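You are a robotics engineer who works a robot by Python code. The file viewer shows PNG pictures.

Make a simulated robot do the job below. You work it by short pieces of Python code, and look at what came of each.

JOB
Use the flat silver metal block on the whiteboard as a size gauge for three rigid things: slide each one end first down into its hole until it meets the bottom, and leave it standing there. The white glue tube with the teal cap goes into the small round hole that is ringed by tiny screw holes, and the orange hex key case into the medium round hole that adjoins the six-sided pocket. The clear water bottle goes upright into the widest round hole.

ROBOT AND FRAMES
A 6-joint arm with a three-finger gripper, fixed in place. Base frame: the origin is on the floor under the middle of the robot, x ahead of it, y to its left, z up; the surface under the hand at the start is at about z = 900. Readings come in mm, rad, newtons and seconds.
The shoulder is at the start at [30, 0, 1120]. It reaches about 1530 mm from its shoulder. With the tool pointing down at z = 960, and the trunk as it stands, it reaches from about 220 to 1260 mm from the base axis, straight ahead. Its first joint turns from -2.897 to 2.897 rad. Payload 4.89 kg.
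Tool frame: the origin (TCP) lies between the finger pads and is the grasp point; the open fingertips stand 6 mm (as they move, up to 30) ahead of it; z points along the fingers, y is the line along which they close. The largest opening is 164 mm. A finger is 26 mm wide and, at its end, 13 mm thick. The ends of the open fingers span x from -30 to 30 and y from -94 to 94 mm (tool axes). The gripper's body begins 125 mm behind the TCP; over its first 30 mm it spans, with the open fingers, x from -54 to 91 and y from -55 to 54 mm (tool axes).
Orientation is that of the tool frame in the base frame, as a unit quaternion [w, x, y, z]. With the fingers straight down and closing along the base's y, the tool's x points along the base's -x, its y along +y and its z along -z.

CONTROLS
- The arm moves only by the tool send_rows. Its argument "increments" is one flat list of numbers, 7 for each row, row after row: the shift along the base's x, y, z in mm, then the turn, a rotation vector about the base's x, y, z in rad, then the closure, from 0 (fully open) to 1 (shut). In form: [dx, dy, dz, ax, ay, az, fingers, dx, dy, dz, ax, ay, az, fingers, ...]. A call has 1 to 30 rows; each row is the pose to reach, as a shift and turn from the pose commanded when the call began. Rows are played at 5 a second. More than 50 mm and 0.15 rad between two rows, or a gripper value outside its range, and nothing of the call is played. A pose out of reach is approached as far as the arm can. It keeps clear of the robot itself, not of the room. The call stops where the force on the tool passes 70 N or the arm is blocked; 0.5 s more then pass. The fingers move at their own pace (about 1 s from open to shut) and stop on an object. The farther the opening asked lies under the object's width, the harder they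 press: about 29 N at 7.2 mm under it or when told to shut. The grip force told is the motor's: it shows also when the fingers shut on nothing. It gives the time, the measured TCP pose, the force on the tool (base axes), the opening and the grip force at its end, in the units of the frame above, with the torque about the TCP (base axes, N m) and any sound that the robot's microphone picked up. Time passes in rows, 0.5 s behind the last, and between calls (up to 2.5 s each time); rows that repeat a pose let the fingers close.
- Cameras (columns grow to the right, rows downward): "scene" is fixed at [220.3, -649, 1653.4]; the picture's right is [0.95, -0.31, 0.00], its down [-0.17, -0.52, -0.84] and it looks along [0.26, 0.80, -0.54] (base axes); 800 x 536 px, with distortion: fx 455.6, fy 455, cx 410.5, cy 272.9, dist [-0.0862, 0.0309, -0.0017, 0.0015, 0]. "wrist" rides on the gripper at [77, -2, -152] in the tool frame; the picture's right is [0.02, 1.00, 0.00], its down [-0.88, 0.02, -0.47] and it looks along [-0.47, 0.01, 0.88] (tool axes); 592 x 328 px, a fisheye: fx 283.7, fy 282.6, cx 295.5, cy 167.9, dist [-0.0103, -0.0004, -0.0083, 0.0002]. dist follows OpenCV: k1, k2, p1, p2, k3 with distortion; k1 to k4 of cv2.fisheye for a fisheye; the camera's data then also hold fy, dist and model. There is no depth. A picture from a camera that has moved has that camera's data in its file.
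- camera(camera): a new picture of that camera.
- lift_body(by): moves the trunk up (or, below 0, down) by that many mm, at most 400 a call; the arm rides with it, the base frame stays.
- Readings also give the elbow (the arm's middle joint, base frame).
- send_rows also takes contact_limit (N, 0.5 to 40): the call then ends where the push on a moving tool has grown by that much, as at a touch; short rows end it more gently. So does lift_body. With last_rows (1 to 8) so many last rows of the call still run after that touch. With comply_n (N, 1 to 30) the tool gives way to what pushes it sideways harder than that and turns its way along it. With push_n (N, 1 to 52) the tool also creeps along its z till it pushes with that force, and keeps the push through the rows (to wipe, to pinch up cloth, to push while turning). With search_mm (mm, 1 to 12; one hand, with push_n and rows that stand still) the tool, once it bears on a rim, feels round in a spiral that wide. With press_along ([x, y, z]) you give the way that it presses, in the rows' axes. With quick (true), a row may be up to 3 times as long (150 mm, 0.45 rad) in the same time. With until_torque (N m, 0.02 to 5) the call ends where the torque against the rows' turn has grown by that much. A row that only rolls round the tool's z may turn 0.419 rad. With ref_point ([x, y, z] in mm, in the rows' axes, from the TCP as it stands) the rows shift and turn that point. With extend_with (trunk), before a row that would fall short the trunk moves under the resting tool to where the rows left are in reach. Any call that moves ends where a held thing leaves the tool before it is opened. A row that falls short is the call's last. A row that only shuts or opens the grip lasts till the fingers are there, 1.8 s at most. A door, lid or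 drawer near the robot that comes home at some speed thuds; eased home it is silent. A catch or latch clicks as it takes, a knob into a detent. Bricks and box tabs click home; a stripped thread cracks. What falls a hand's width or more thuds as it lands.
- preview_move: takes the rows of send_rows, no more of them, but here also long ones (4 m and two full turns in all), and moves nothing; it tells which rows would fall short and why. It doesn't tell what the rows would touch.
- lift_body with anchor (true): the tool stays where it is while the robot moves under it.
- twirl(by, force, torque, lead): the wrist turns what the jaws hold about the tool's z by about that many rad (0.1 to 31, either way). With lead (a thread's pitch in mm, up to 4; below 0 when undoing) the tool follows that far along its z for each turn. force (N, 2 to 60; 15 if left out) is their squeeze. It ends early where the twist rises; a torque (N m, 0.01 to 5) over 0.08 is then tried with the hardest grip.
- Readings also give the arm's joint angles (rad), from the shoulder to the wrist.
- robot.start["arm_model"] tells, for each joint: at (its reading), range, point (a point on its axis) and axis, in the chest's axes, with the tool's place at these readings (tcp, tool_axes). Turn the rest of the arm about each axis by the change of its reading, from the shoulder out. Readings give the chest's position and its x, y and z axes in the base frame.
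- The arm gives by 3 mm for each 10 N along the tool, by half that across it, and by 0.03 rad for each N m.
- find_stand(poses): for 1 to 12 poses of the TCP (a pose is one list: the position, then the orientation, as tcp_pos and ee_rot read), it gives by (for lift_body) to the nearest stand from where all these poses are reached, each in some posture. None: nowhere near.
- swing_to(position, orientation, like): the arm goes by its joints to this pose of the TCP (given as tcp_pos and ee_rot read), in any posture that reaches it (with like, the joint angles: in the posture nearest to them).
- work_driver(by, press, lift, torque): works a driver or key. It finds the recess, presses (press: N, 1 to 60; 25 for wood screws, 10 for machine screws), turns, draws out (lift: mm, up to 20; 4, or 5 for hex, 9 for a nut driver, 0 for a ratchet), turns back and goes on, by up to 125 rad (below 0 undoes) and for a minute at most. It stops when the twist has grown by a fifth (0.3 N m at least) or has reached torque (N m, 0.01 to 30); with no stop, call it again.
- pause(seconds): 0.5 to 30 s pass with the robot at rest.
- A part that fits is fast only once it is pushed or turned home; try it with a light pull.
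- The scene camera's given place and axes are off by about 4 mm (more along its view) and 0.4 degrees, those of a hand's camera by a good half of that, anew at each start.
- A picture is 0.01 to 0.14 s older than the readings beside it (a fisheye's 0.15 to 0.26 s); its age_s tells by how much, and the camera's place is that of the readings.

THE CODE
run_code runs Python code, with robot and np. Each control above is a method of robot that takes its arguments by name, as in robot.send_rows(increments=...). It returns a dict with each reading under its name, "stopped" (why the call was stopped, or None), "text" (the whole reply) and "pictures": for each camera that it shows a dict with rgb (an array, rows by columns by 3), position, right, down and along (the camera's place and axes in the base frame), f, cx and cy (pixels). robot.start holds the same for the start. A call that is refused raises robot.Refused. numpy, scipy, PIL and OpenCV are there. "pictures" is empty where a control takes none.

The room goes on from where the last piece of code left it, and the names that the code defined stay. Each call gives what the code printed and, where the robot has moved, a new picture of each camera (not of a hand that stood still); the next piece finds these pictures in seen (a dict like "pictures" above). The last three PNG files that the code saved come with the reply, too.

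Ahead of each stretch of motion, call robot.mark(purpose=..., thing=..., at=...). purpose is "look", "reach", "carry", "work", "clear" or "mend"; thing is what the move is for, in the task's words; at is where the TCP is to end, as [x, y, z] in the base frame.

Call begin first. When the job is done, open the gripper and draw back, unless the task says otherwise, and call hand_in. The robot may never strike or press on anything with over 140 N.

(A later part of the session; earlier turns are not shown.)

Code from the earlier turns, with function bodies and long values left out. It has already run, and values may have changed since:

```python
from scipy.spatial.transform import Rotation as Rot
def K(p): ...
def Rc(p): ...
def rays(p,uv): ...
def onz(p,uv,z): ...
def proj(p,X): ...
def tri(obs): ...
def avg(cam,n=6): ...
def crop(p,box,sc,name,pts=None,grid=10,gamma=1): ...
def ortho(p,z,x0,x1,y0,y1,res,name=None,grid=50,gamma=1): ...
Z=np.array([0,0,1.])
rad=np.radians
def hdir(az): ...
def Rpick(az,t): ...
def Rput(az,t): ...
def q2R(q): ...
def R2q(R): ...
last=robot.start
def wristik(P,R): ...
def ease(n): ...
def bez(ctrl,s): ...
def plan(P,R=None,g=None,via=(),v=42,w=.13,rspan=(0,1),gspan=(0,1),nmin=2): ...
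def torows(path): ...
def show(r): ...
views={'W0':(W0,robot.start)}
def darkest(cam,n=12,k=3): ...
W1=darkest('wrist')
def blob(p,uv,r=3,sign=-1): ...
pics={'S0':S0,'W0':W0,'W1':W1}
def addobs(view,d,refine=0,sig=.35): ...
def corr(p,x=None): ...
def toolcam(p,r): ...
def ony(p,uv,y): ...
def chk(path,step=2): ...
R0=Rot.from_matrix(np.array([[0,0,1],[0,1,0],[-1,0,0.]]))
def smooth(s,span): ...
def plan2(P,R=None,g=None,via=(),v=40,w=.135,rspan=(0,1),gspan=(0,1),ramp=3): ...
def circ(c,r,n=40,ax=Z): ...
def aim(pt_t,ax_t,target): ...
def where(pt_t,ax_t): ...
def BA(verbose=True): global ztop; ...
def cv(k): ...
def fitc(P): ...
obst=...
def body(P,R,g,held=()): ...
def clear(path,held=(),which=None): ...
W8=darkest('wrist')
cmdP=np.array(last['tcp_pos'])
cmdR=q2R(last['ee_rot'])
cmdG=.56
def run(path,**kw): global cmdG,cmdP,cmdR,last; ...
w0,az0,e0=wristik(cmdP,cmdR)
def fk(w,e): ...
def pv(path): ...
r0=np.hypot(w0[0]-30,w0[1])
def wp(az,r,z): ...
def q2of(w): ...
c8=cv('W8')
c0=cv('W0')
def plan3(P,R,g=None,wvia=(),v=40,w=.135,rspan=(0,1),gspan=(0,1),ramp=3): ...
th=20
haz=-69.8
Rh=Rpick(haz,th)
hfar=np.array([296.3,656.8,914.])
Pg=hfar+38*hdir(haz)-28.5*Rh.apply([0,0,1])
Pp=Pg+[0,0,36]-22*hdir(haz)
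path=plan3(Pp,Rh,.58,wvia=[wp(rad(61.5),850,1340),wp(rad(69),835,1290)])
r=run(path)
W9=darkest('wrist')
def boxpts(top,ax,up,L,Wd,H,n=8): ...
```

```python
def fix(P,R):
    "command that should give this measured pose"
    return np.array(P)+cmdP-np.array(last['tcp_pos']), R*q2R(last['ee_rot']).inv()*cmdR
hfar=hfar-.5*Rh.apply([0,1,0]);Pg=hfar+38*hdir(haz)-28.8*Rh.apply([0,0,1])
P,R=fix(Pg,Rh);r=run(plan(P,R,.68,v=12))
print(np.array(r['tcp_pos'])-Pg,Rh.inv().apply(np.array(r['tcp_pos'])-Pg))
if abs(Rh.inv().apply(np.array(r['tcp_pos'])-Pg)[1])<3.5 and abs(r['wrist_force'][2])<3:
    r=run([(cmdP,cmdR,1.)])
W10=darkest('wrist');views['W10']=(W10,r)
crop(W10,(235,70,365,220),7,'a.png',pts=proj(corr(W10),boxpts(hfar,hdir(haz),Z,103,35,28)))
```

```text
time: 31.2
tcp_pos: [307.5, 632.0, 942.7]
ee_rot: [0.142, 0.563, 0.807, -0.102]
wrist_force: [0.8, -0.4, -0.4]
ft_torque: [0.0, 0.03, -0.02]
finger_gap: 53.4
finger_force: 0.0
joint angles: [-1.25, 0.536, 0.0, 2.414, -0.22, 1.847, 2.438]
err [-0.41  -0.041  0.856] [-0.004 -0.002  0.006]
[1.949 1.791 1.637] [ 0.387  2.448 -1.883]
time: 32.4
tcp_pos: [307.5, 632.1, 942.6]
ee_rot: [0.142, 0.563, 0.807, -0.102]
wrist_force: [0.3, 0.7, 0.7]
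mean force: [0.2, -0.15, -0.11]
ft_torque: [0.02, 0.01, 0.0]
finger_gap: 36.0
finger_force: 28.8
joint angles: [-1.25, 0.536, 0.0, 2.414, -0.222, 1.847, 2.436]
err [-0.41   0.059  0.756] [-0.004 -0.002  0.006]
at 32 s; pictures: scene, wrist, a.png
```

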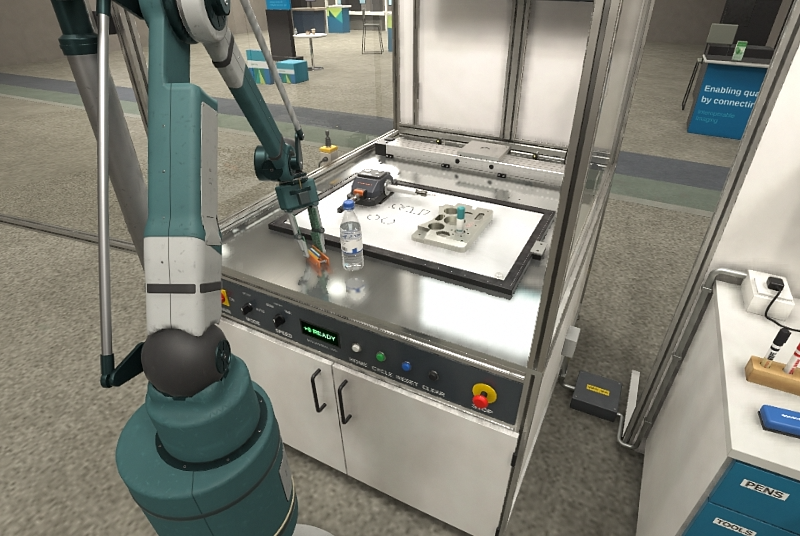

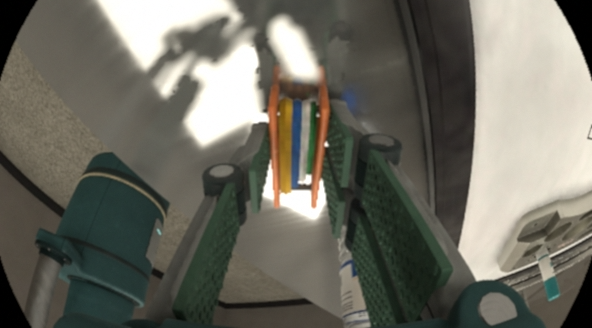

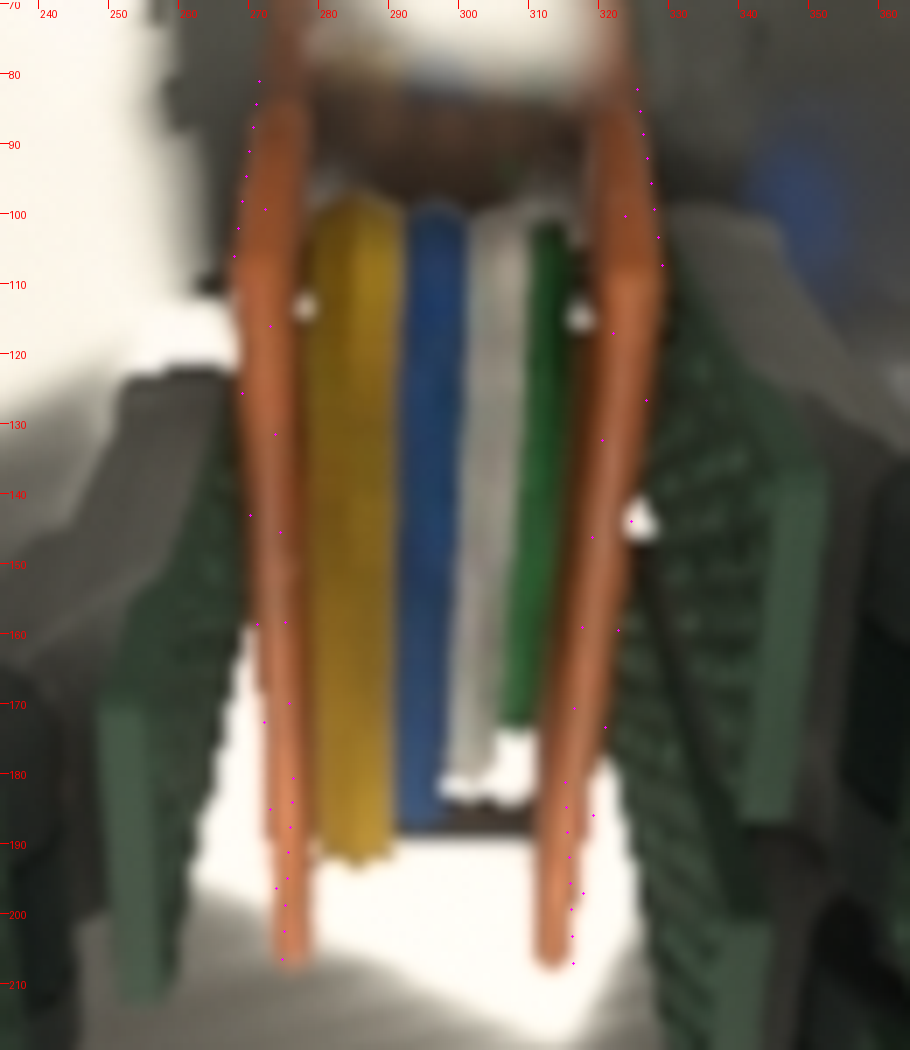

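```python
for k,(p,r) in views.items():
    T=toolcam(p,r);print(k,T['position'],T['along'],T['right'])
Rm=q2R(last['ee_rot']);Pm=np.array(last['tcp_pos'])
htop_t=Rm.inv().apply(hfar-Pm);hax_t=Rm.inv().apply(hdir(haz));hup_t=Rm.inv().apply(Z);print(htop_t,hax_t,hup_t,htop_t+103*hax_t)
```

```text
W0 [  74.986   -2.754 -153.58 ] [-0.48   0.012  0.877] [ 0.019  1.    -0.003]
W1 [  75.77    -1.813 -153.563] [-0.478  0.01   0.878] [ 0.02   1.    -0.001]
W2 [  76.594   -2.367 -152.215] [-0.475  0.011  0.88 ] [ 0.017  1.    -0.003]
W3 [  75.547   -2.583 -153.982] [-0.476  0.011  0.879] [ 0.016  1.    -0.004]
W4 [  76.117   -3.444 -153.601] [-0.477  0.013  0.879] [ 0.018  1.    -0.005]
W5 [  75.714   -3.092 -154.56 ] [-0.479  0.012  0.878] [ 0.016  1.    -0.004]
W6 [  75.027   -2.856 -152.864] [-0.476  0.012  0.879] [ 0.019  1.    -0.003]
W7 [  75.932   -3.294 -153.994] [-0.478  0.011  0.878] [ 0.018  1.    -0.003]
W8 [  76.655   -4.142 -150.772] [-0.479  0.012  0.878] [ 0.017  1.    -0.004]
W9 [  75.859   -2.457 -152.717] [-0.477  0.012  0.879] [ 0.018  1.    -0.004]
W10 [  75.545   -5.375 -152.159] [-0.478  0.01   0.879] [ 0.017  1.    -0.002]
[35.246 -2.371 17.544] [-0.939  0.001  0.344] [-0.344 -0.005 -0.939] [-61.45   -2.279  53.023]
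at 32 s; pictures: none, as the robot has not moved
```

```python
htop_t=np.array([35.5,0,16.7]);hax_t=np.array([-.939,0,.344]);hup_t=np.array([-.344,0,-.939]);hbot_t=htop_t+103*hax_t
th=np.degrees(np.arcsin(.344));med=np.array([726.3,633.9,942.3])
print('med',fitc(np.r_[onz(cv('W6'),[(187.3,169),(191,160),(200,153),(210,149.5),(232,150),(241,154),(190,177),(197,182)],ztop),onz(cv('W7'),[(256.3,183),(252.5,175),(246,171.7),(252.5,191)],ztop)]))
held=[(htop_t+t*hax_t,23) for t in(10,35,60,85,98)]
obst['probe']=([520,860],[(z,70) for z in(940,980)])
Rq=Rput(58,th);Ph=med+[0,0,35]-Rq.apply(hbot_t)
path=plan3(Ph,Rq,wvia=[wp(rad(72),880,1360),wp(rad(42),860,1400)],rspan=(.03,1),v=38)
print(pv(path+[(Ph-[0,0,62],Rq,1.)]));chk(path,1);clear(path+[(Ph-[0,0,60],Rq,1.),(Ph-[0,0,60],Rq,.65)],held)
print([(P+R.apply(hbot_t)).round().tolist() for P,R,g in path])
```

```text
med (array([725.486, 634.079,  27.717]), array([-0.5, -0. ,  0.5,  0.3, -0.8, -0.1, -0.2,  0.3,  0.2,  0.3, -0.1,
        0. ]))
every row is in reach
22
[309. 636. 947.] [ 276.  732. 1227.] [-0.22  1.84  2.44] 1.0 wall 857
[311. 649. 957.] [ 280.  740. 1238.] [-0.2   1.83  2.44] 1.0 wall 860
[313. 674. 965.] [ 288.  747. 1252.] [-0.16  1.78  2.43] 1.0 wall 860
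[318. 706. 979.] [ 303.  753. 1271.] [-0.11  1.7   2.42] 1.0 wall 853
[330. 734. 993.] [ 324.  753. 1290.] [-0.04  1.62  2.41] 1.0 wall 838
[ 347.  758. 1009.] [ 349.  746. 1305.] [0.02 1.54 2.4 ] 1.0 wall 816
[ 369.  776. 1024.] [ 378.  733. 1318.] [0.09 1.45 2.38] 1.0 wall 787
[ 395.  789. 1038.] [ 407.  716. 1326.] [0.15 1.37 2.37] 1.0 wall 754
[ 424.  796. 1052.] [ 436.  695. 1331.] [0.21 1.3  2.36] 1.0 wall 719
[ 456.  799. 1063.] [ 464.  672. 1332.] [0.27 1.22 2.35] 1.0 wall 683
[ 488.  797. 1074.] [ 489.  647. 1330.] [0.33 1.15 2.34] 1.0 wall 647
[ 520.  792. 1082.] [ 512.  621. 1325.] [0.38 1.08 2.33] 1.0 wall 612
[ 553.  782. 1089.] [ 532.  594. 1317.] [0.44 1.01 2.32] 1.0 wall 579
[ 584.  769. 1093.] [ 550.  565. 1306.] [0.49 0.95 2.31] 1.0 wall 546
[ 614.  753. 1095.] [ 564.  536. 1292.] [0.54 0.88 2.3 ] 1.0 wall 515
[ 642.  733. 1095.] [ 575.  506. 1274.] [0.59 0.81 2.29] 1.0 wall 487
[ 667.  709. 1091.] [ 581.  475. 1253.] [0.64 0.75 2.28] 1.0 wall 460
[ 687.  682. 1084.] [ 583.  444. 1228.] [0.7  0.68 2.27] 1.0 wall 438
[ 702.  653. 1074.] [ 579.  414. 1199.] [0.75 0.62 2.26] 1.0 wall 419
[ 709.  631. 1063.] [ 572.  392. 1176.] [0.79 0.57 2.26] 1.0 wall 408
[ 711.  616. 1056.] [ 566.  379. 1161.] [0.81 0.54 2.25] 1.0 wall 403
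[ 712.  610. 1053.] [ 564.  374. 1155.] [0.82 0.53 2.25] 1.0 wall 401
[ 712.  610. 1053.] [ 564.  374. 1155.] [0.82 0.53 2.25] 1.0 wall 401
bottle [34, 37, 51, 73, 96, 116, 134, 147, 141, 135, 131, 128, 126, 124, 124, 123, 118, 117, 119, 123, 126, 125, 113, 113]
glue [417, 416, 416, 415, 412, 406, 392, 371, 348, 323, 297, 271, 245, 219, 190, 159, 129, 99, 70, 46, 33, 28, 24, 13]
probe [166, 163, 148, 129, 110, 83, 58, 34, 16, 5, -7, -5, 8, 30, 58, 88, 117, 144, 170, 188, 198, 202, 195, 184]
[[335.0, 565.0, 919.0], [337.0, 579.0, 927.0], [338.0, 606.0, 931.0], [343.0, 641.0, 937.0], [352.0, 674.0, 945.0], [367.0, 703.0, 954.0], [386.0, 726.0, 963.0], [409.0, 744.0, 973.0], [435.0, 757.0, 982.0], [464.0, 766.0, 990.0], [494.0, 771.0, 998.0], [526.0, 771.0, 1004.0], [557.0, 768.0, 1010.0], [589.0, 761.0, 1013.0], [619.0, 751.0, 1015.0], [648.0, 736.0, 1015.0], [674.0, 718.0, 1012.0], [696.0, 696.0, 1005.0], [713.0, 671.0, 996.0], [722.0, 652.0, 987.0], [725.0, 639.0, 980.0], [726.0, 634.0, 977.0]]
at 32 s; pictures: scene, wrist
```

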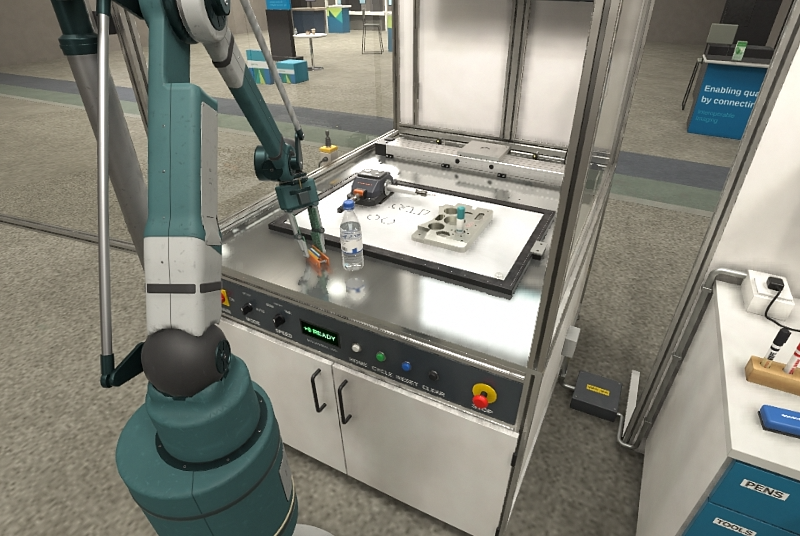

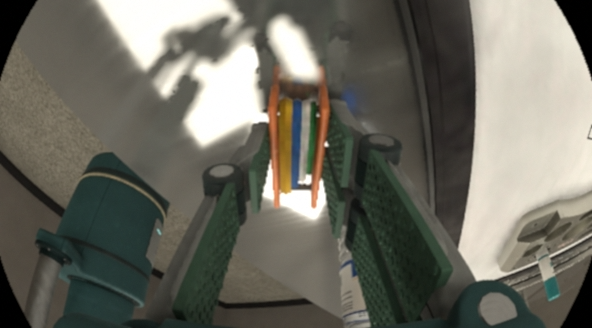

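```python
print('stylus',onz(cv('W8'),(381,8),930),'probe',onz(cv('W8'),(503,14),920))
med=np.array([725.9,634.0,942.3])
Rq=Rput(52,th);Ph=med+[0,0,35]-Rq.apply(hbot_t)
path=plan3(Ph,Rq,wvia=[wp(rad(70),865,1410),wp(rad(44),830,1410)],rspan=(.13,1),v=38)
print(pv(path+[(Ph-[0,0,62],Rq,1.)]));clear(path+[(Ph-[0,0,60],Rq,1.),(Ph-[0,0,60],Rq,.65)],held)
print([(P+R.apply(hbot_t)).round().tolist() for P,R,g in path])
print([(round(float(np.degrees(wristik(P,R)[1])),1),round(float(q2of(wristik(P,R)[0])),3)) for P,R,g in path])
```

```text
stylus [426.414 811.515 930.   ] probe [586.87  903.102 920.   ]
would fall short: row 4, 5, 6, 7, 8, 9, 10, 11, 12, 13, 14, 15, 16, 17, 18, 19, 20, 21, 22, 23 (row 4: the arm would meet the robot's body; short by 4.0 mm and 0.0 rad; another posture of the arm reaches the last pose; with extend_with the robot looks for a place from which the rows are in reach)
bottle [33, 31, 24, 20, 35, 54, 74, 94, 113, 127, 124, 122, 120, 120, 116, 113, 108, 104, 103, 103, 102, 102, 90, 90]
glue [416, 412, 402, 389, 378, 366, 352, 338, 321, 302, 282, 261, 238, 212, 185, 157, 129, 99, 68, 47, 35, 31, 26, 15]
probe [167, 166, 158, 145, 122, 95, 70, 50, 36, 25, 20, 24, 36, 54, 77, 98, 121, 145, 169, 185, 195, 199, 193, 182]
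[[335.0, 564.0, 920.0], [339.0, 569.0, 935.0], [349.0, 575.0, 959.0], [364.0, 589.0, 980.0], [377.0, 618.0, 984.0], [393.0, 645.0, 989.0], [412.0, 668.0, 993.0], [433.0, 688.0, 998.0], [457.0, 705.0, 1002.0], [483.0, 718.0, 1006.0], [510.0, 727.0, 1009.0], [538.0, 732.0, 1012.0], [566.0, 734.0, 1013.0], [595.0, 732.0, 1014.0], [623.0, 727.0, 1014.0], [650.0, 717.0, 1012.0], [674.0, 703.0, 1008.0], [695.0, 686.0, 1002.0], [712.0, 666.0, 994.0], [721.0, 649.0, 986.0], [725.0, 639.0, 980.0], [726.0, 634.0, 977.0]]
[(71.3, 0.534), (71.1, 0.524), (70.5, 0.507), (69.2, 0.488), (67.8, 0.472), (66.1, 0.458), (64.2, 0.445), (62.1, 0.433), (59.9, 0.422), (57.7, 0.413), (55.5, 0.407), (53.2, 0.402), (51.0, 0.4), (48.9, 0.4), (46.8, 0.403), (44.8, 0.41), (42.9, 0.421), (41.1, 0.437), (39.5, 0.46), (38.5, 0.482), (37.9, 0.498), (37.7, 0.505)]
at 32 s; pictures: scene, wrist
```

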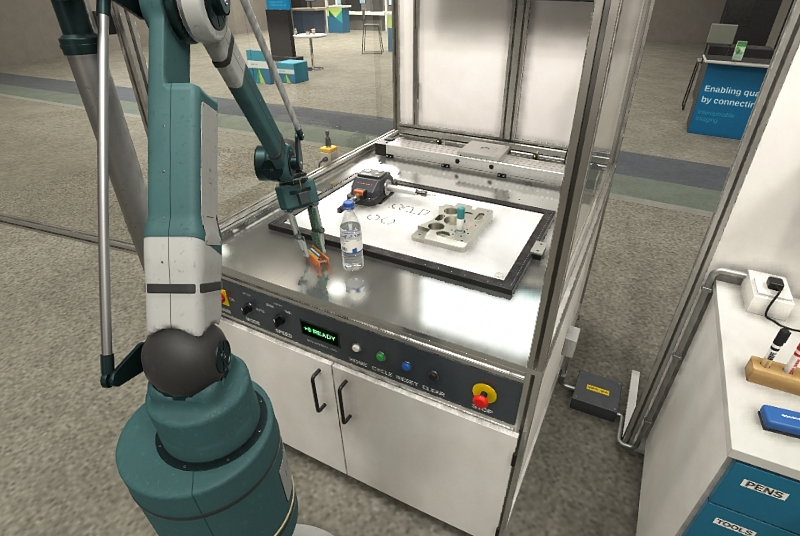

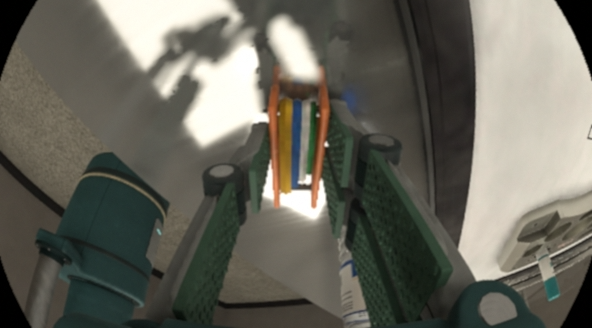

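```python
obst['probe']=([590,965],[(z,70) for z in(940,980)]);obst['stylus']=([440,825],[(935,25)]);obst['stylus2']=([490,875],[(950,30)])
for v1,v2,rs in[((70.5,925,1400),(44,830,1410),.16),((71,940,1410),(44,810,1410),.2),((70,930,1410),(45,820,1420),.22)]:
    path=plan3(Ph,Rq,wvia=[wp(rad(v1[0]),*v1[1:]),wp(rad(v2[0]),*v2[1:])],rspan=(rs,1),v=38)
    print(v1,pv(path+[(Ph-[0,0,62],Rq,1.)])[:100]);clear(path,held,('bottle','stylus','probe','glue'))
    print([(P+R.apply(hbot_t)).round().astype(int).tolist() for P,R,g in path])
    print([(round(float(np.degrees(wristik(P,R)[1])),1),round(float(q2of(wristik(P,R)[0])),3)) for P,R,g in path[:10]])
```

```text
(70.5, 925, 1400) every row is in reach
bottle [34, 32, 29, 22, 37, 60, 84, 106, 126, 139, 135, 131, 127, 123, 118, 113, 108, 104, 103, 103, 102, 102]
glue [416, 412, 402, 383, 371, 360, 349, 335, 320, 303, 284, 264, 239, 212, 185, 157, 129, 99, 68, 47, 35, 31]
probe [280, 273, 264, 254, 232, 206, 178, 153, 133, 118, 105, 100, 103, 114, 132, 152, 174, 198, 224, 244, 256, 261]
stylus [145, 139, 133, 122, 99, 80, 65, 59, 61, 68, 82, 100, 121, 145, 171, 195, 219, 241, 262, 276, 283, 286]
[[335, 565, 919], [340, 575, 932], [351, 587, 954], [370, 596, 983], [385, 624, 988], [401, 653, 990], [419, 678, 992], [440, 700, 994], [462, 717, 997], [487, 729, 1000], [514, 738, 1003], [541, 742, 1006], [569, 742, 1008], [596, 739, 1009], [624, 731, 1009], [649, 720, 1008], [673, 705, 1005], [694, 687, 1000], [711, 666, 992], [720, 650, 985], [724, 639, 980], [726, 634, 977]]
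[(71.3, 0.537), (71.2, 0.533), (70.7, 0.527), (69.4, 0.517), (68.1, 0.508), (66.5, 0.498), (64.7, 0.486), (62.7, 0.473), (60.5, 0.46), (58.2, 0.448)]
(71, 940, 1410) every row is in reach
bottle [34, 33, 32, 27, 23, 46, 69, 91, 112, 130, 128, 122, 118, 115, 110, 106, 103, 101, 101, 102, 102, 102]
glue [416, 413, 404, 387, 367, 356, 344, 331, 317, 301, 282, 262, 238, 212, 185, 157, 129, 99, 69, 47, 35, 31]
probe [280, 273, 264, 255, 241, 217, 189, 165, 145, 130, 117, 110, 112, 121, 136, 157, 177, 200, 225, 244, 256, 261]
stylus [145, 139, 132, 120, 114, 94, 76, 68, 69, 75, 86, 102, 121, 143, 168, 191, 215, 238, 260, 275, 283, 286]
[[335, 566, 919], [340, 576, 932], [349, 589, 953], [366, 601, 983], [387, 610, 1004], [402, 638, 1003], [419, 664, 1002], [439, 685, 1002], [460, 702, 1002], [483, 715, 1003], [508, 724, 1004], [535, 729, 1005], [562, 730, 1006], [589, 727, 1006], [616, 721, 1006], [642, 711, 1005], [666, 698, 1002], [688, 682, 998], [707, 664, 991], [718, 648, 984], [724, 638, 980], [726, 634, 977]]
[(71.4, 0.537), (71.3, 0.534), (70.9, 0.529), (69.8, 0.52), (68.2, 0.508), (66.6, 0.497), (64.8, 0.483), (62.8, 0.469), (60.6, 0.454), (58.3, 0.44)]
(70, 930, 1410) every row is in reach
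bottle [33, 32, 29, 22, 9, 31, 56, 80, 103, 125, 129, 125, 121, 118, 112, 108, 104, 100, 100, 101, 101, 102]
glue [416, 411, 401, 384, 360, 348, 335, 322, 308, 293, 276, 257, 237, 211, 185, 158, 130, 100, 70, 48, 36, 31]
probe [280, 273, 264, 255, 247, 223, 195, 170, 150, 133, 119, 112, 113, 121, 136, 156, 175, 199, 224, 243, 255, 261]
stylus [145, 139, 133, 122, 126, 102, 84, 75, 75, 81, 92, 107, 125, 146, 169, 192, 215, 238, 259, 274, 283, 286]
[[335, 565, 919], [341, 574, 932], [351, 587, 954], [369, 597, 984], [392, 596, 1011], [408, 625, 1009], [426, 651, 1007], [445, 673, 1006], [466, 692, 1006], [488, 707, 1006], [512, 718, 1006], [538, 725, 1007], [564, 728, 1008], [591, 727, 1008], [617, 722, 1008], [643, 713, 1006], [667, 701, 1003], [688, 684, 998], [707, 665, 991], [718, 649, 984], [724, 638, 980], [726, 634, 977]]
[(71.3, 0.537), (71.1, 0.533), (70.6, 0.526), (69.4, 0.516), (67.6, 0.503), (66.1, 0.492), (64.3, 0.479), (62.3, 0.466), (60.2, 0.452), (58.0, 0.439)]
at 32 s; pictures: scene, wrist
```

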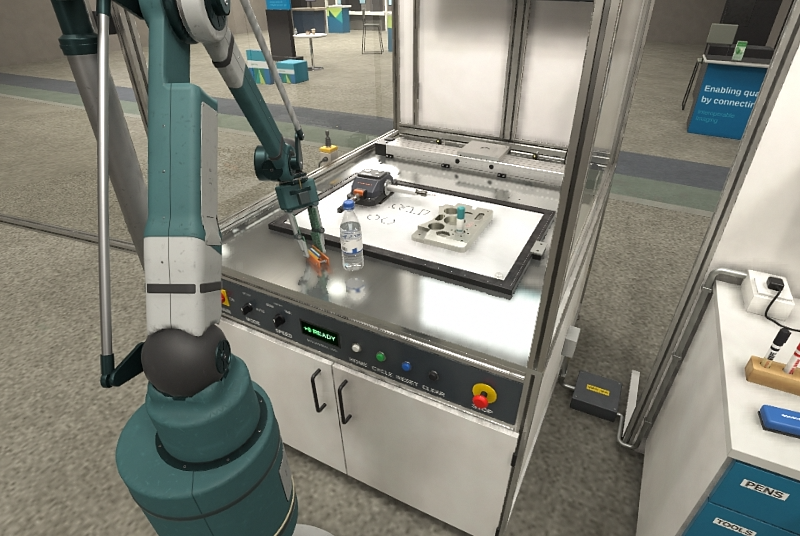

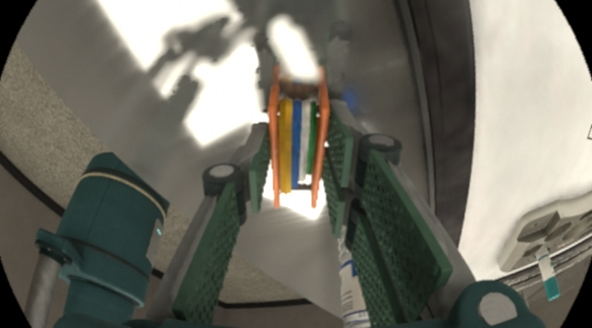

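```python
path=plan3(Ph,Rq,wvia=[wp(rad(71.5),940,1412),wp(rad(44),810,1415)],rspan=(.16,1),v=38)
clear(path,held)
robot.mark(purpose="carry",thing="orange hex key case",at=list(map(float,Ph-[0,0,58])))
r=run(path)
W11=darkest('wrist');views['W11']=(W11,r);pics['W11']=W11
def posecam(p):
    "tool pose from the picture's camera data"
    q=corr(p);R=Rot.from_matrix(Rc(q)@RcT.T);return q['position']-R.apply(PcT),R
Ts=[toolcam(p,r) for p,r in views.values()];PcT=np.mean([T['position'] for T in Ts],0);RcT=Rot.from_matrix(np.mean([Rc(T) for T in Ts],0)).as_matrix()
Pm,Rm=posecam(W11);print(Pm,Pm+Rm.apply(hbot_t),Rm.apply(hax_t),where(hbot_t,hax_t))
crop(W11,(235,70,365,280),5,'a.png',pts=proj(corr(W11),np.r_[Pm+Rm.apply(boxpts(htop_t,hax_t,hup_t,103,36,28)),circ(med,27.5)]))
crop(W11,(0,0,592,328),2,'b.png',grid=50)
```

```text
bottle [34, 34, 33, 29, 43, 66, 89, 110, 128, 143, 137, 130, 124, 120, 113, 108, 105, 102, 102, 102, 102, 102]
glue [416, 413, 405, 389, 377, 368, 358, 345, 330, 313, 293, 271, 247, 219, 191, 162, 133, 101, 70, 48, 36, 31]
probe [280, 274, 265, 255, 234, 208, 181, 157, 137, 123, 111, 106, 108, 118, 135, 155, 176, 200, 225, 244, 256, 261]
stylus [145, 139, 132, 121, 101, 82, 70, 65, 64, 69, 80, 97, 117, 141, 167, 193, 216, 239, 261, 275, 283, 286]
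stylus2 [204, 198, 187, 178, 153, 127, 107, 93, 83, 79, 82, 91, 107, 127, 149, 174, 198, 222, 246, 262, 272, 275]
time: 37.3
tcp_pos: [707.7, 611.4, 1052.9]
ee_rot: [-0.248, 0.739, 0.36, 0.512]
wrist_force: [-0.2, 0.0, -1.6]
ft_torque: [-0.05, 0.06, 0.03]
finger_gap: 36.0
finger_force: 28.7
joint angles: [-0.661, 0.497, 0.0, 2.651, 0.569, 0.429, 2.525]
err [-1.028 -0.621  0.186] [-0.008  0.004 -0.002]
[ 706.693  610.677 1052.773] [723.665 632.122 977.16 ] [-0.004 -0.006 -1.   ] (array([724.637, 632.714, 977.242]), array([-0.004, -0.008, -1.   ]))
at 37 s; pictures: scene, wrist, a.png, b.png
```

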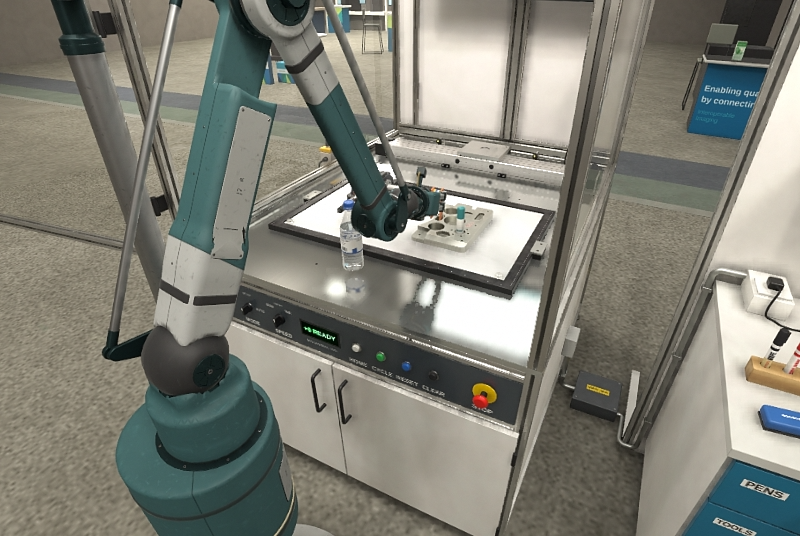

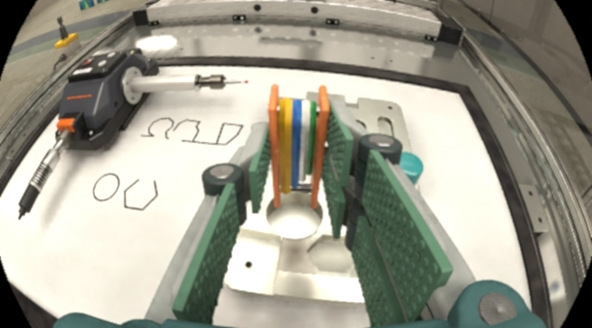

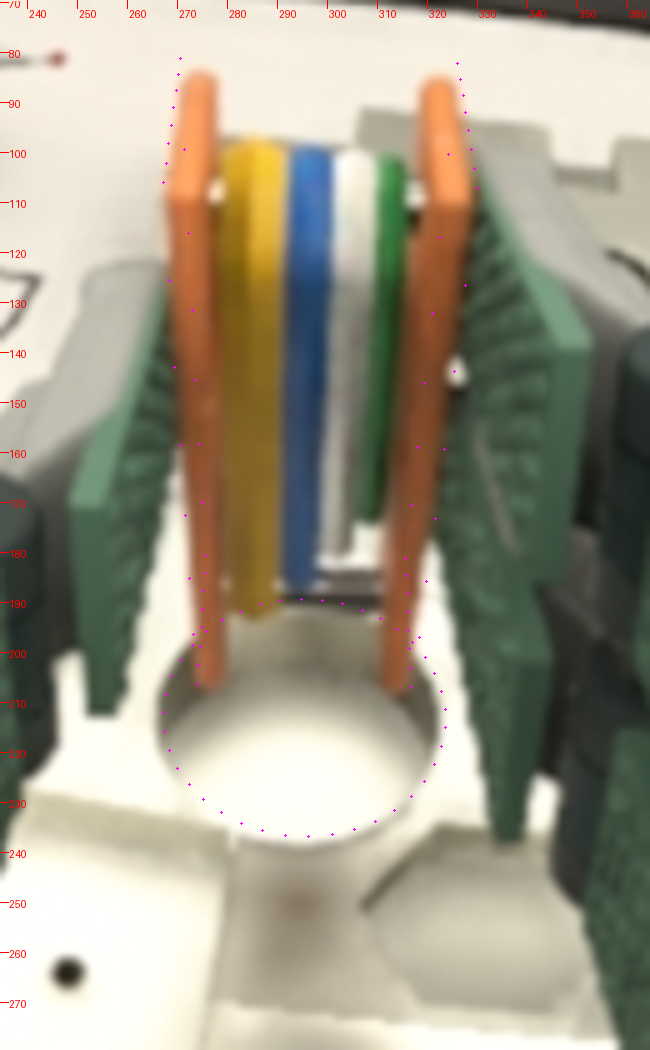

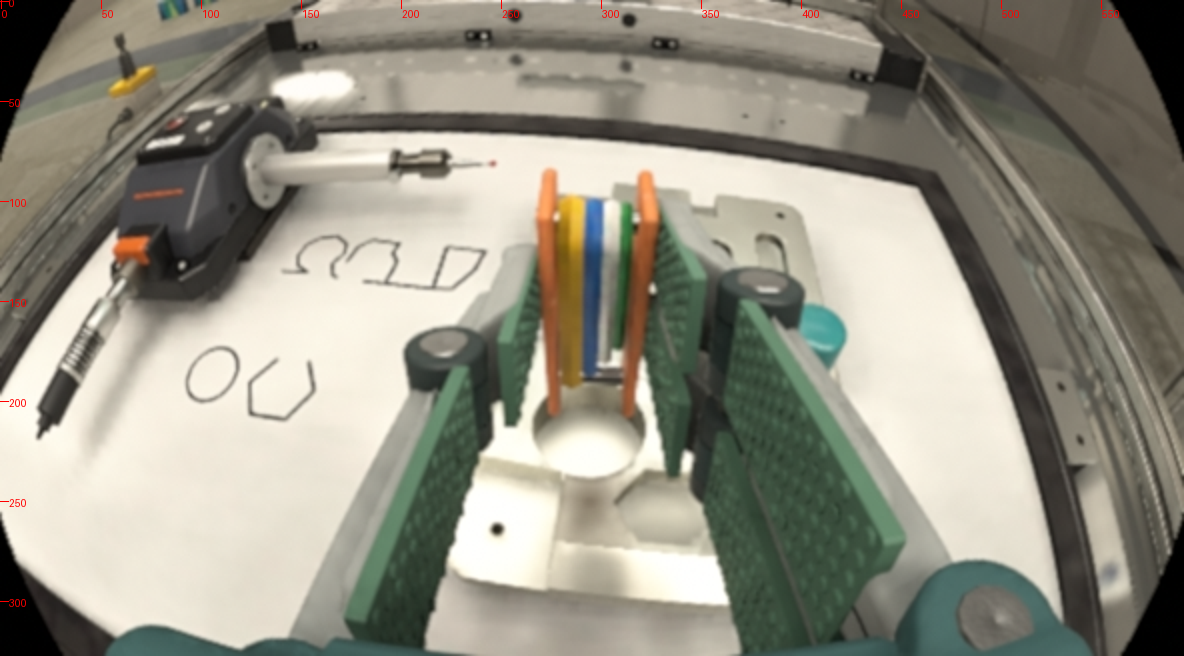

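```python
P,R=aim(hbot_t,hax_t,[725.2,634.0,947]);r=run(plan(P,R,v=12));print(where(hbot_t,hax_t))
P0=cmdP.copy();r=run([(P0-[0,0,3.*(i+1)],cmdR,1.) for i in range(13)],contact_limit=4);print(where(hbot_t,hax_t))
W12=darkest('wrist');views['W12']=(W12,r);S12=avg('scene',3)
crop(W12,(235,70,365,260),5,'a.png')
crop(S12,(400,165,505,260),10,'b.png')
print('floor depth from pictures:',[(d,proj(cv('W6'),med+27.3*hdir(95)-[0,0,d]).round(1),proj(corr(W11),med+27.3*hdir(52)-[0,0,d]).round(1)) for d in(20,24,28)])
```

```text
time: 38.5
tcp_pos: [707.3, 613.4, 1020.8]
ee_rot: [-0.25, 0.737, 0.359, 0.515]
wrist_force: [0.6, -0.2, -2.0]
ft_torque: [-0.04, 0.03, -0.01]
finger_gap: 36.0
finger_force: 28.6
joint angles: [-0.661, 0.56, 0.0, 2.717, 0.581, 0.422, 2.515]
err [-1.703  0.717 -1.428] [-0.009  0.003 -0.002]
(array([724.569, 635.262, 945.374]), array([ 0.001, -0.001, -1.   ]))
time: 41.0
tcp_pos: [707.8, 613.5, 997.0]
ee_rot: [-0.251, 0.737, 0.359, 0.516]
wrist_force: [-0.9, -0.4, 1.4]
ft_torque: [-0.04, 0.08, 0.0]
finger_gap: 36.0
finger_force: 29.3
joint angles: [-0.661, 0.606, 0.0, 2.761, 0.585, 0.422, 2.513]
stopped in row 10: the force on the tool changed by as much as was asked; the commanded pose now lies on the row's line, as far along as the tool got
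err [0. 0. 0.] [0. 0. 0.]
(array([725.114, 635.536, 921.635]), array([ 0.001,  0.001, -1.   ]))
[125, 125, 125]
floor depth from pictures: [(20, array([[215.8, 165.3]]), array([[295.1, 200.4]])), (24, array([[216.4, 168.4]]), array([[295.1, 202.4]])), (28, array([[216.9, 171.4]]), array([[295. , 204.4]]))]
at 41 s; pictures: scene, wrist, a.png, b.png
```

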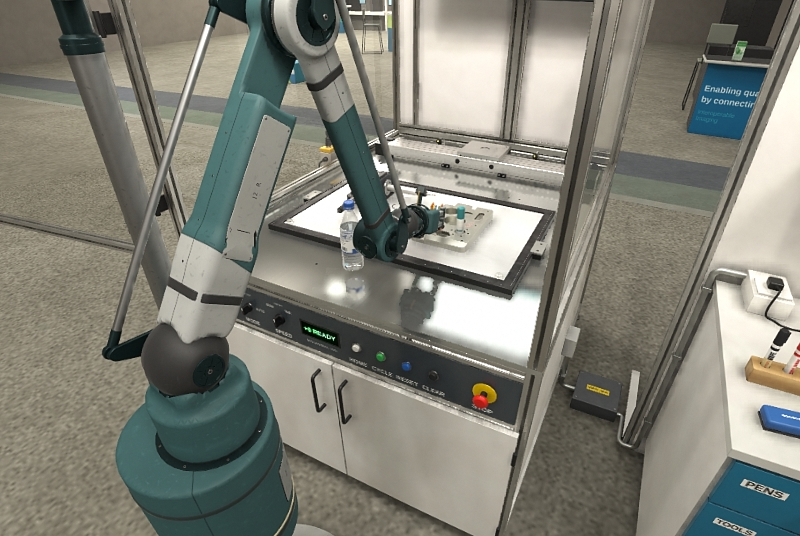

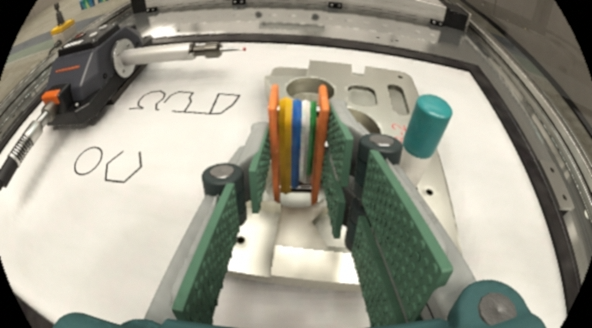

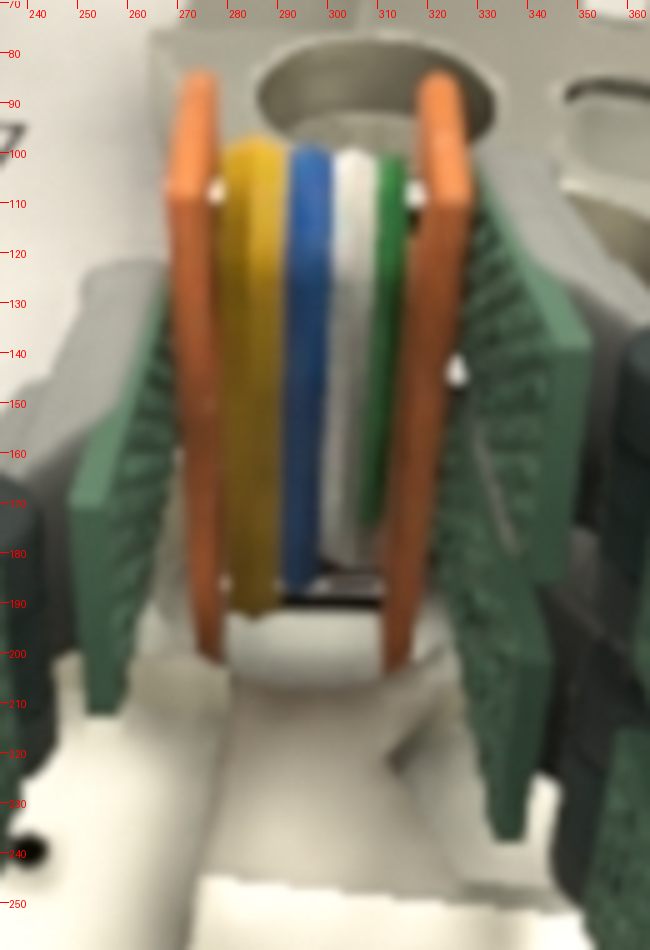

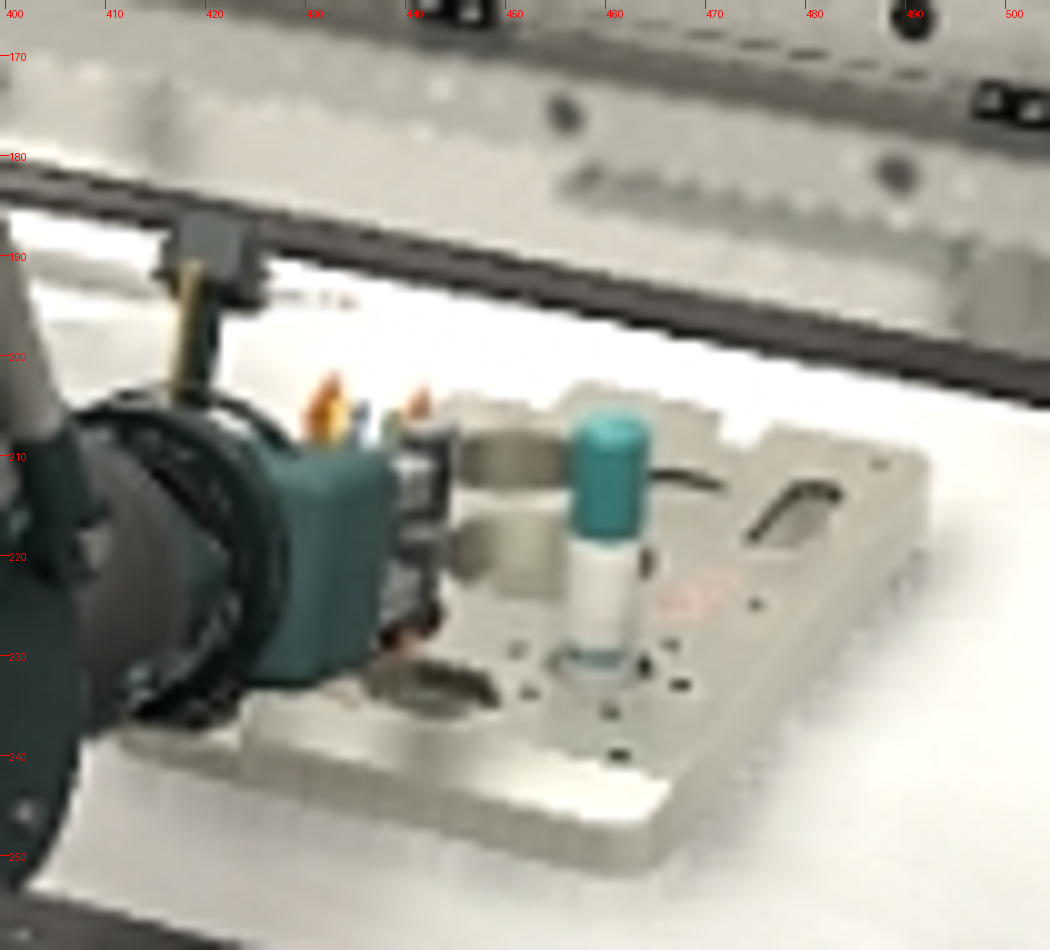

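```python
h=hdir(52);Pc=cmdP-50*h+[0,0,85]
robot.mark(purpose="clear",thing="orange hex key case",at=list(map(float,Pc)))
r=run([(cmdP,cmdR,.75),(cmdP,cmdR,.64)])
path=plan(Pc,via=[cmdP-28*h+[0,0,30]],v=25);clear(path,(),('glue','bottle'))
r=run(path)
W13=darkest('wrist');views['W13']=(W13,r);pics['W13']=W13
crop(W13,(180,90,440,328),4,'a.png')
def sil(c,xy,prof):
    o=[]
    for z,rr in prof: o.append(circ([xy[0],xy[1],z],rr,24))
    return proj(c,np.concatenate(o))
bxy=[420.1,541.7];prof=[(910,32.5),(1030,32.5),(1113.7,15)]
crop(W1,(480,150,592,310),6,'b.png',pts=sil(cv('W1'),bxy,prof))
crop(W8,(245,135,335,285),7,'c.png',pts=sil(cv('W8'),bxy,prof))
```

```text
time: 42.4
tcp_pos: [707.9, 613.6, 997.0]
ee_rot: [-0.251, 0.737, 0.359, 0.516]
wrist_force: [-0.6, 0.3, -0.5]
mean force: [0.11, -0.05, 0.12]
ft_torque: [0.0, 0.01, -0.01]
finger_gap: 58.3
finger_force: 0.0
joint angles: [-0.661, 0.606, 0.0, 2.761, 0.583, 0.422, 2.515]
err [0.1 0.1 0. ] [0. 0. 0.]
bottle [88, 89, 92, 94, 99, 102, 103]
glue [16, 17, 25, 33, 45, 56, 61]
time: 44.3
tcp_pos: [677.1, 573.0, 1082.5]
ee_rot: [-0.25, 0.737, 0.358, 0.515]
wrist_force: [1.0, 0.0, 0.2]
ft_torque: [0.01, -0.01, 0.03]
finger_gap: 58.3
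finger_force: 0.0
joint angles: [-0.642, 0.4, 0.0, 2.644, 0.613, 0.435, 2.482]
err [ 0.083 -1.099  0.5  ] [-0.001  0.001 -0.002]
at 44 s; pictures: scene, wrist, a.png, b.png, c.png
```

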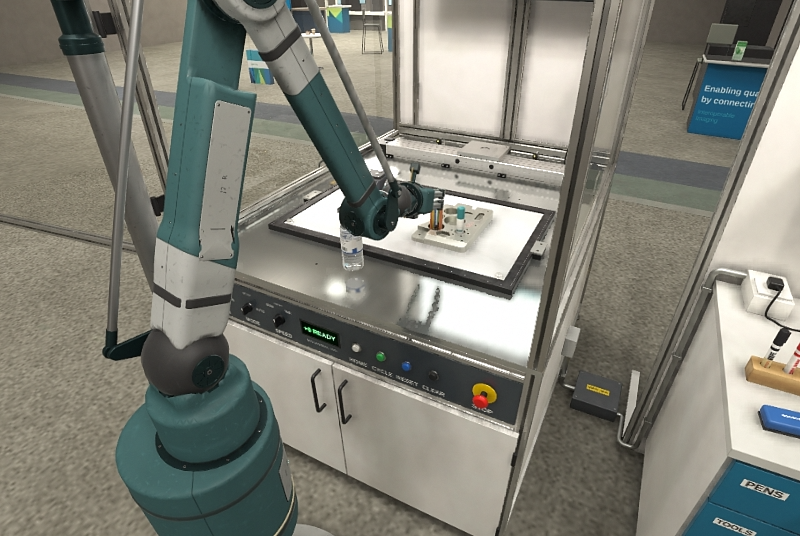

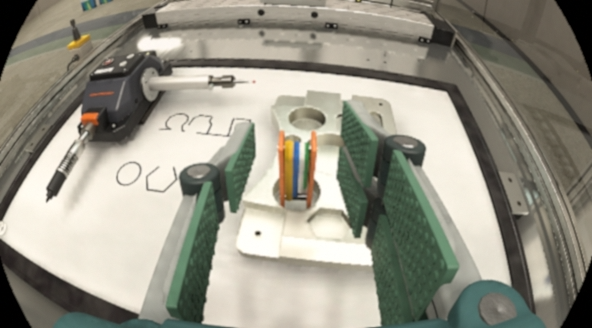

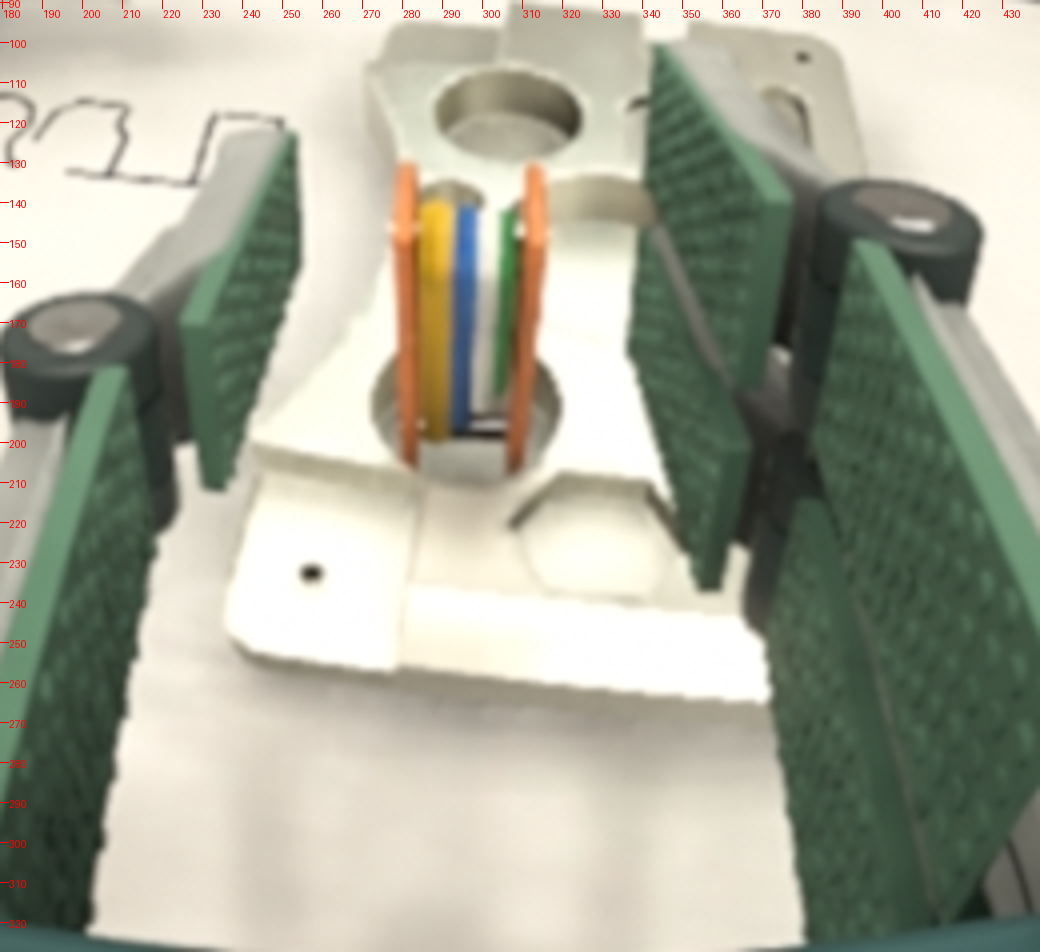

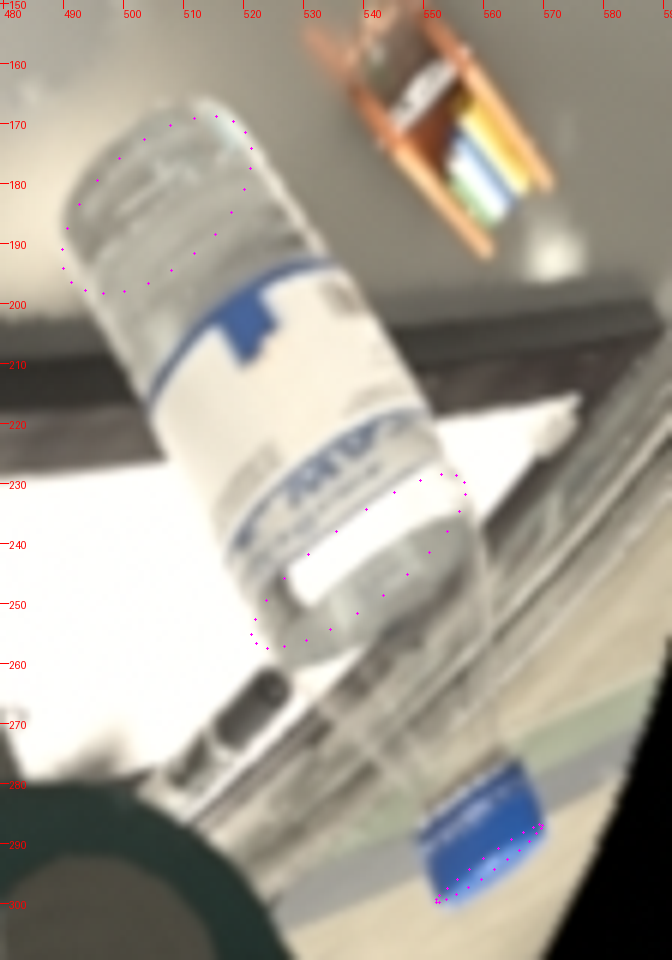

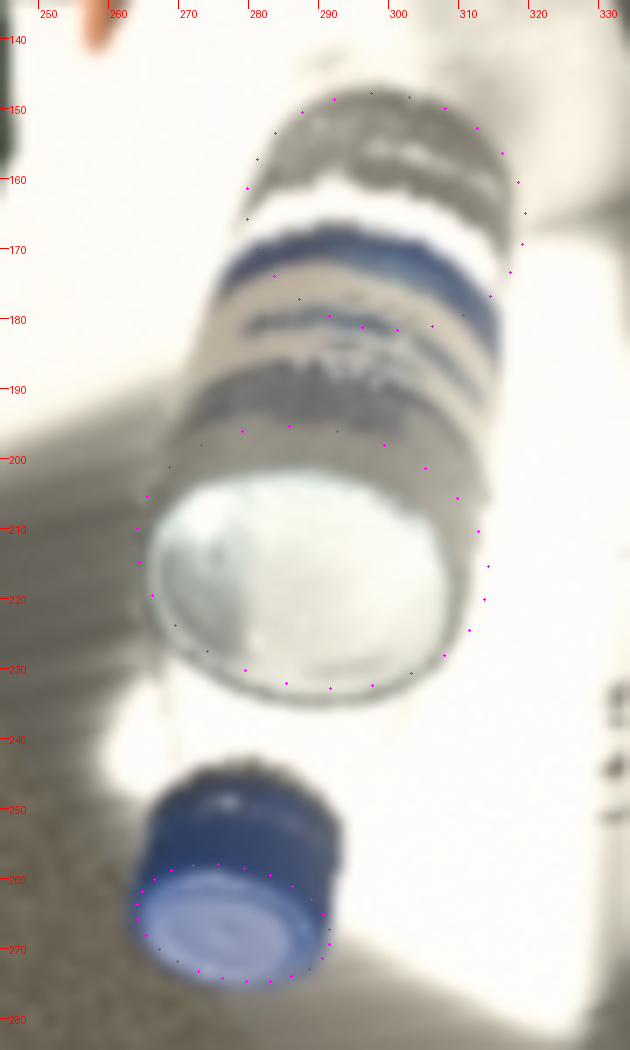

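```python
obst['hex']=([725,635],[(z,23) for z in range(940,1015,10)])
def Rdown(xaz): return Rpick(xaz+180,0)
Rb=Rdown(78);Pp=np.array([420.1,541.7,1135.]);Pg=np.array([420.1,541.7,1031.])
path=plan2(Pp,Rb,.4,via=[(640,570,1200),(430,545,1240)],rspan=(0,.85))
print(pv(path+[(Pg,Rb,.4),(Pg+[20,10,150],Rb,1.),(np.array([801,654,1200.]),Rdown(60),1.),(np.array([801,654,1045.]),Rdown(60),1.)]));chk(path,1);clear(path,(),('bottle','hex','glue'))
```

```text
every row is in reach
15
[ 675.  574. 1087.] [ 507.  353. 1194.] [0.63 0.46 2.46] 0.64 wall 426
[ 670.  573. 1099.] [ 513.  351. 1218.] [0.63 0.52 2.44] 0.63 wall 421
[ 660.  572. 1117.] [ 519.  350. 1255.] [0.62 0.61 2.42] 0.61 wall 416
[ 642.  570. 1138.] [ 523.  353. 1303.] [0.58 0.72 2.41] 0.6 wall 415
[ 620.  567. 1157.] [ 522.  361. 1347.] [0.52 0.83 2.42] 0.58 wall 421
[ 595.  564. 1172.] [ 517.  374. 1386.] [0.45 0.93 2.45] 0.56 wall 434
[ 568.  561. 1184.] [ 509.  391. 1420.] [0.38 1.03 2.48] 0.54 wall 452
[ 540.  558. 1192.] [ 497.  412. 1447.] [0.31 1.12 2.52] 0.52 wall 475
[ 513.  554. 1195.] [ 484.  437. 1467.] [0.23 1.22 2.56] 0.5 wall 502
[ 486.  551. 1195.] [ 469.  466. 1479.] [0.16 1.32 2.61] 0.48 wall 534
[ 462.  548. 1189.] [ 454.  499. 1482.] [0.09 1.43 2.65] 0.46 wall 567
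[ 442.  545. 1177.] [ 440.  533. 1474.] [0.02 1.54 2.7 ] 0.44 wall 601
[ 427.  543. 1159.] [ 427.  543. 1456.] [0.   1.57 2.72] 0.42 wall 617
[ 421.  542. 1142.] [ 421.  542. 1439.] [0.   1.57 2.73] 0.41 wall 621
[ 420.  542. 1135.] [ 420.  542. 1432.] [0.   1.57 2.73] 0.4 wall 621
[ 420.  542. 1135.] [ 420.  542. 1432.] [0.   1.57 2.73] 0.4 wall 621
bottle [106, 113, 119, 122, 117, 109, 89, 69, 54, 45, 41, 40, 38, 35, 34]
glue [65, 76, 94, 121, 149, 176, 203, 229, 252, 270, 285, 295, 299, 297, 295]
hex [59, 67, 81, 102, 125, 148, 171, 191, 208, 224, 236, 244, 246, 243, 241]
at 44 s; pictures: scene, wrist
```

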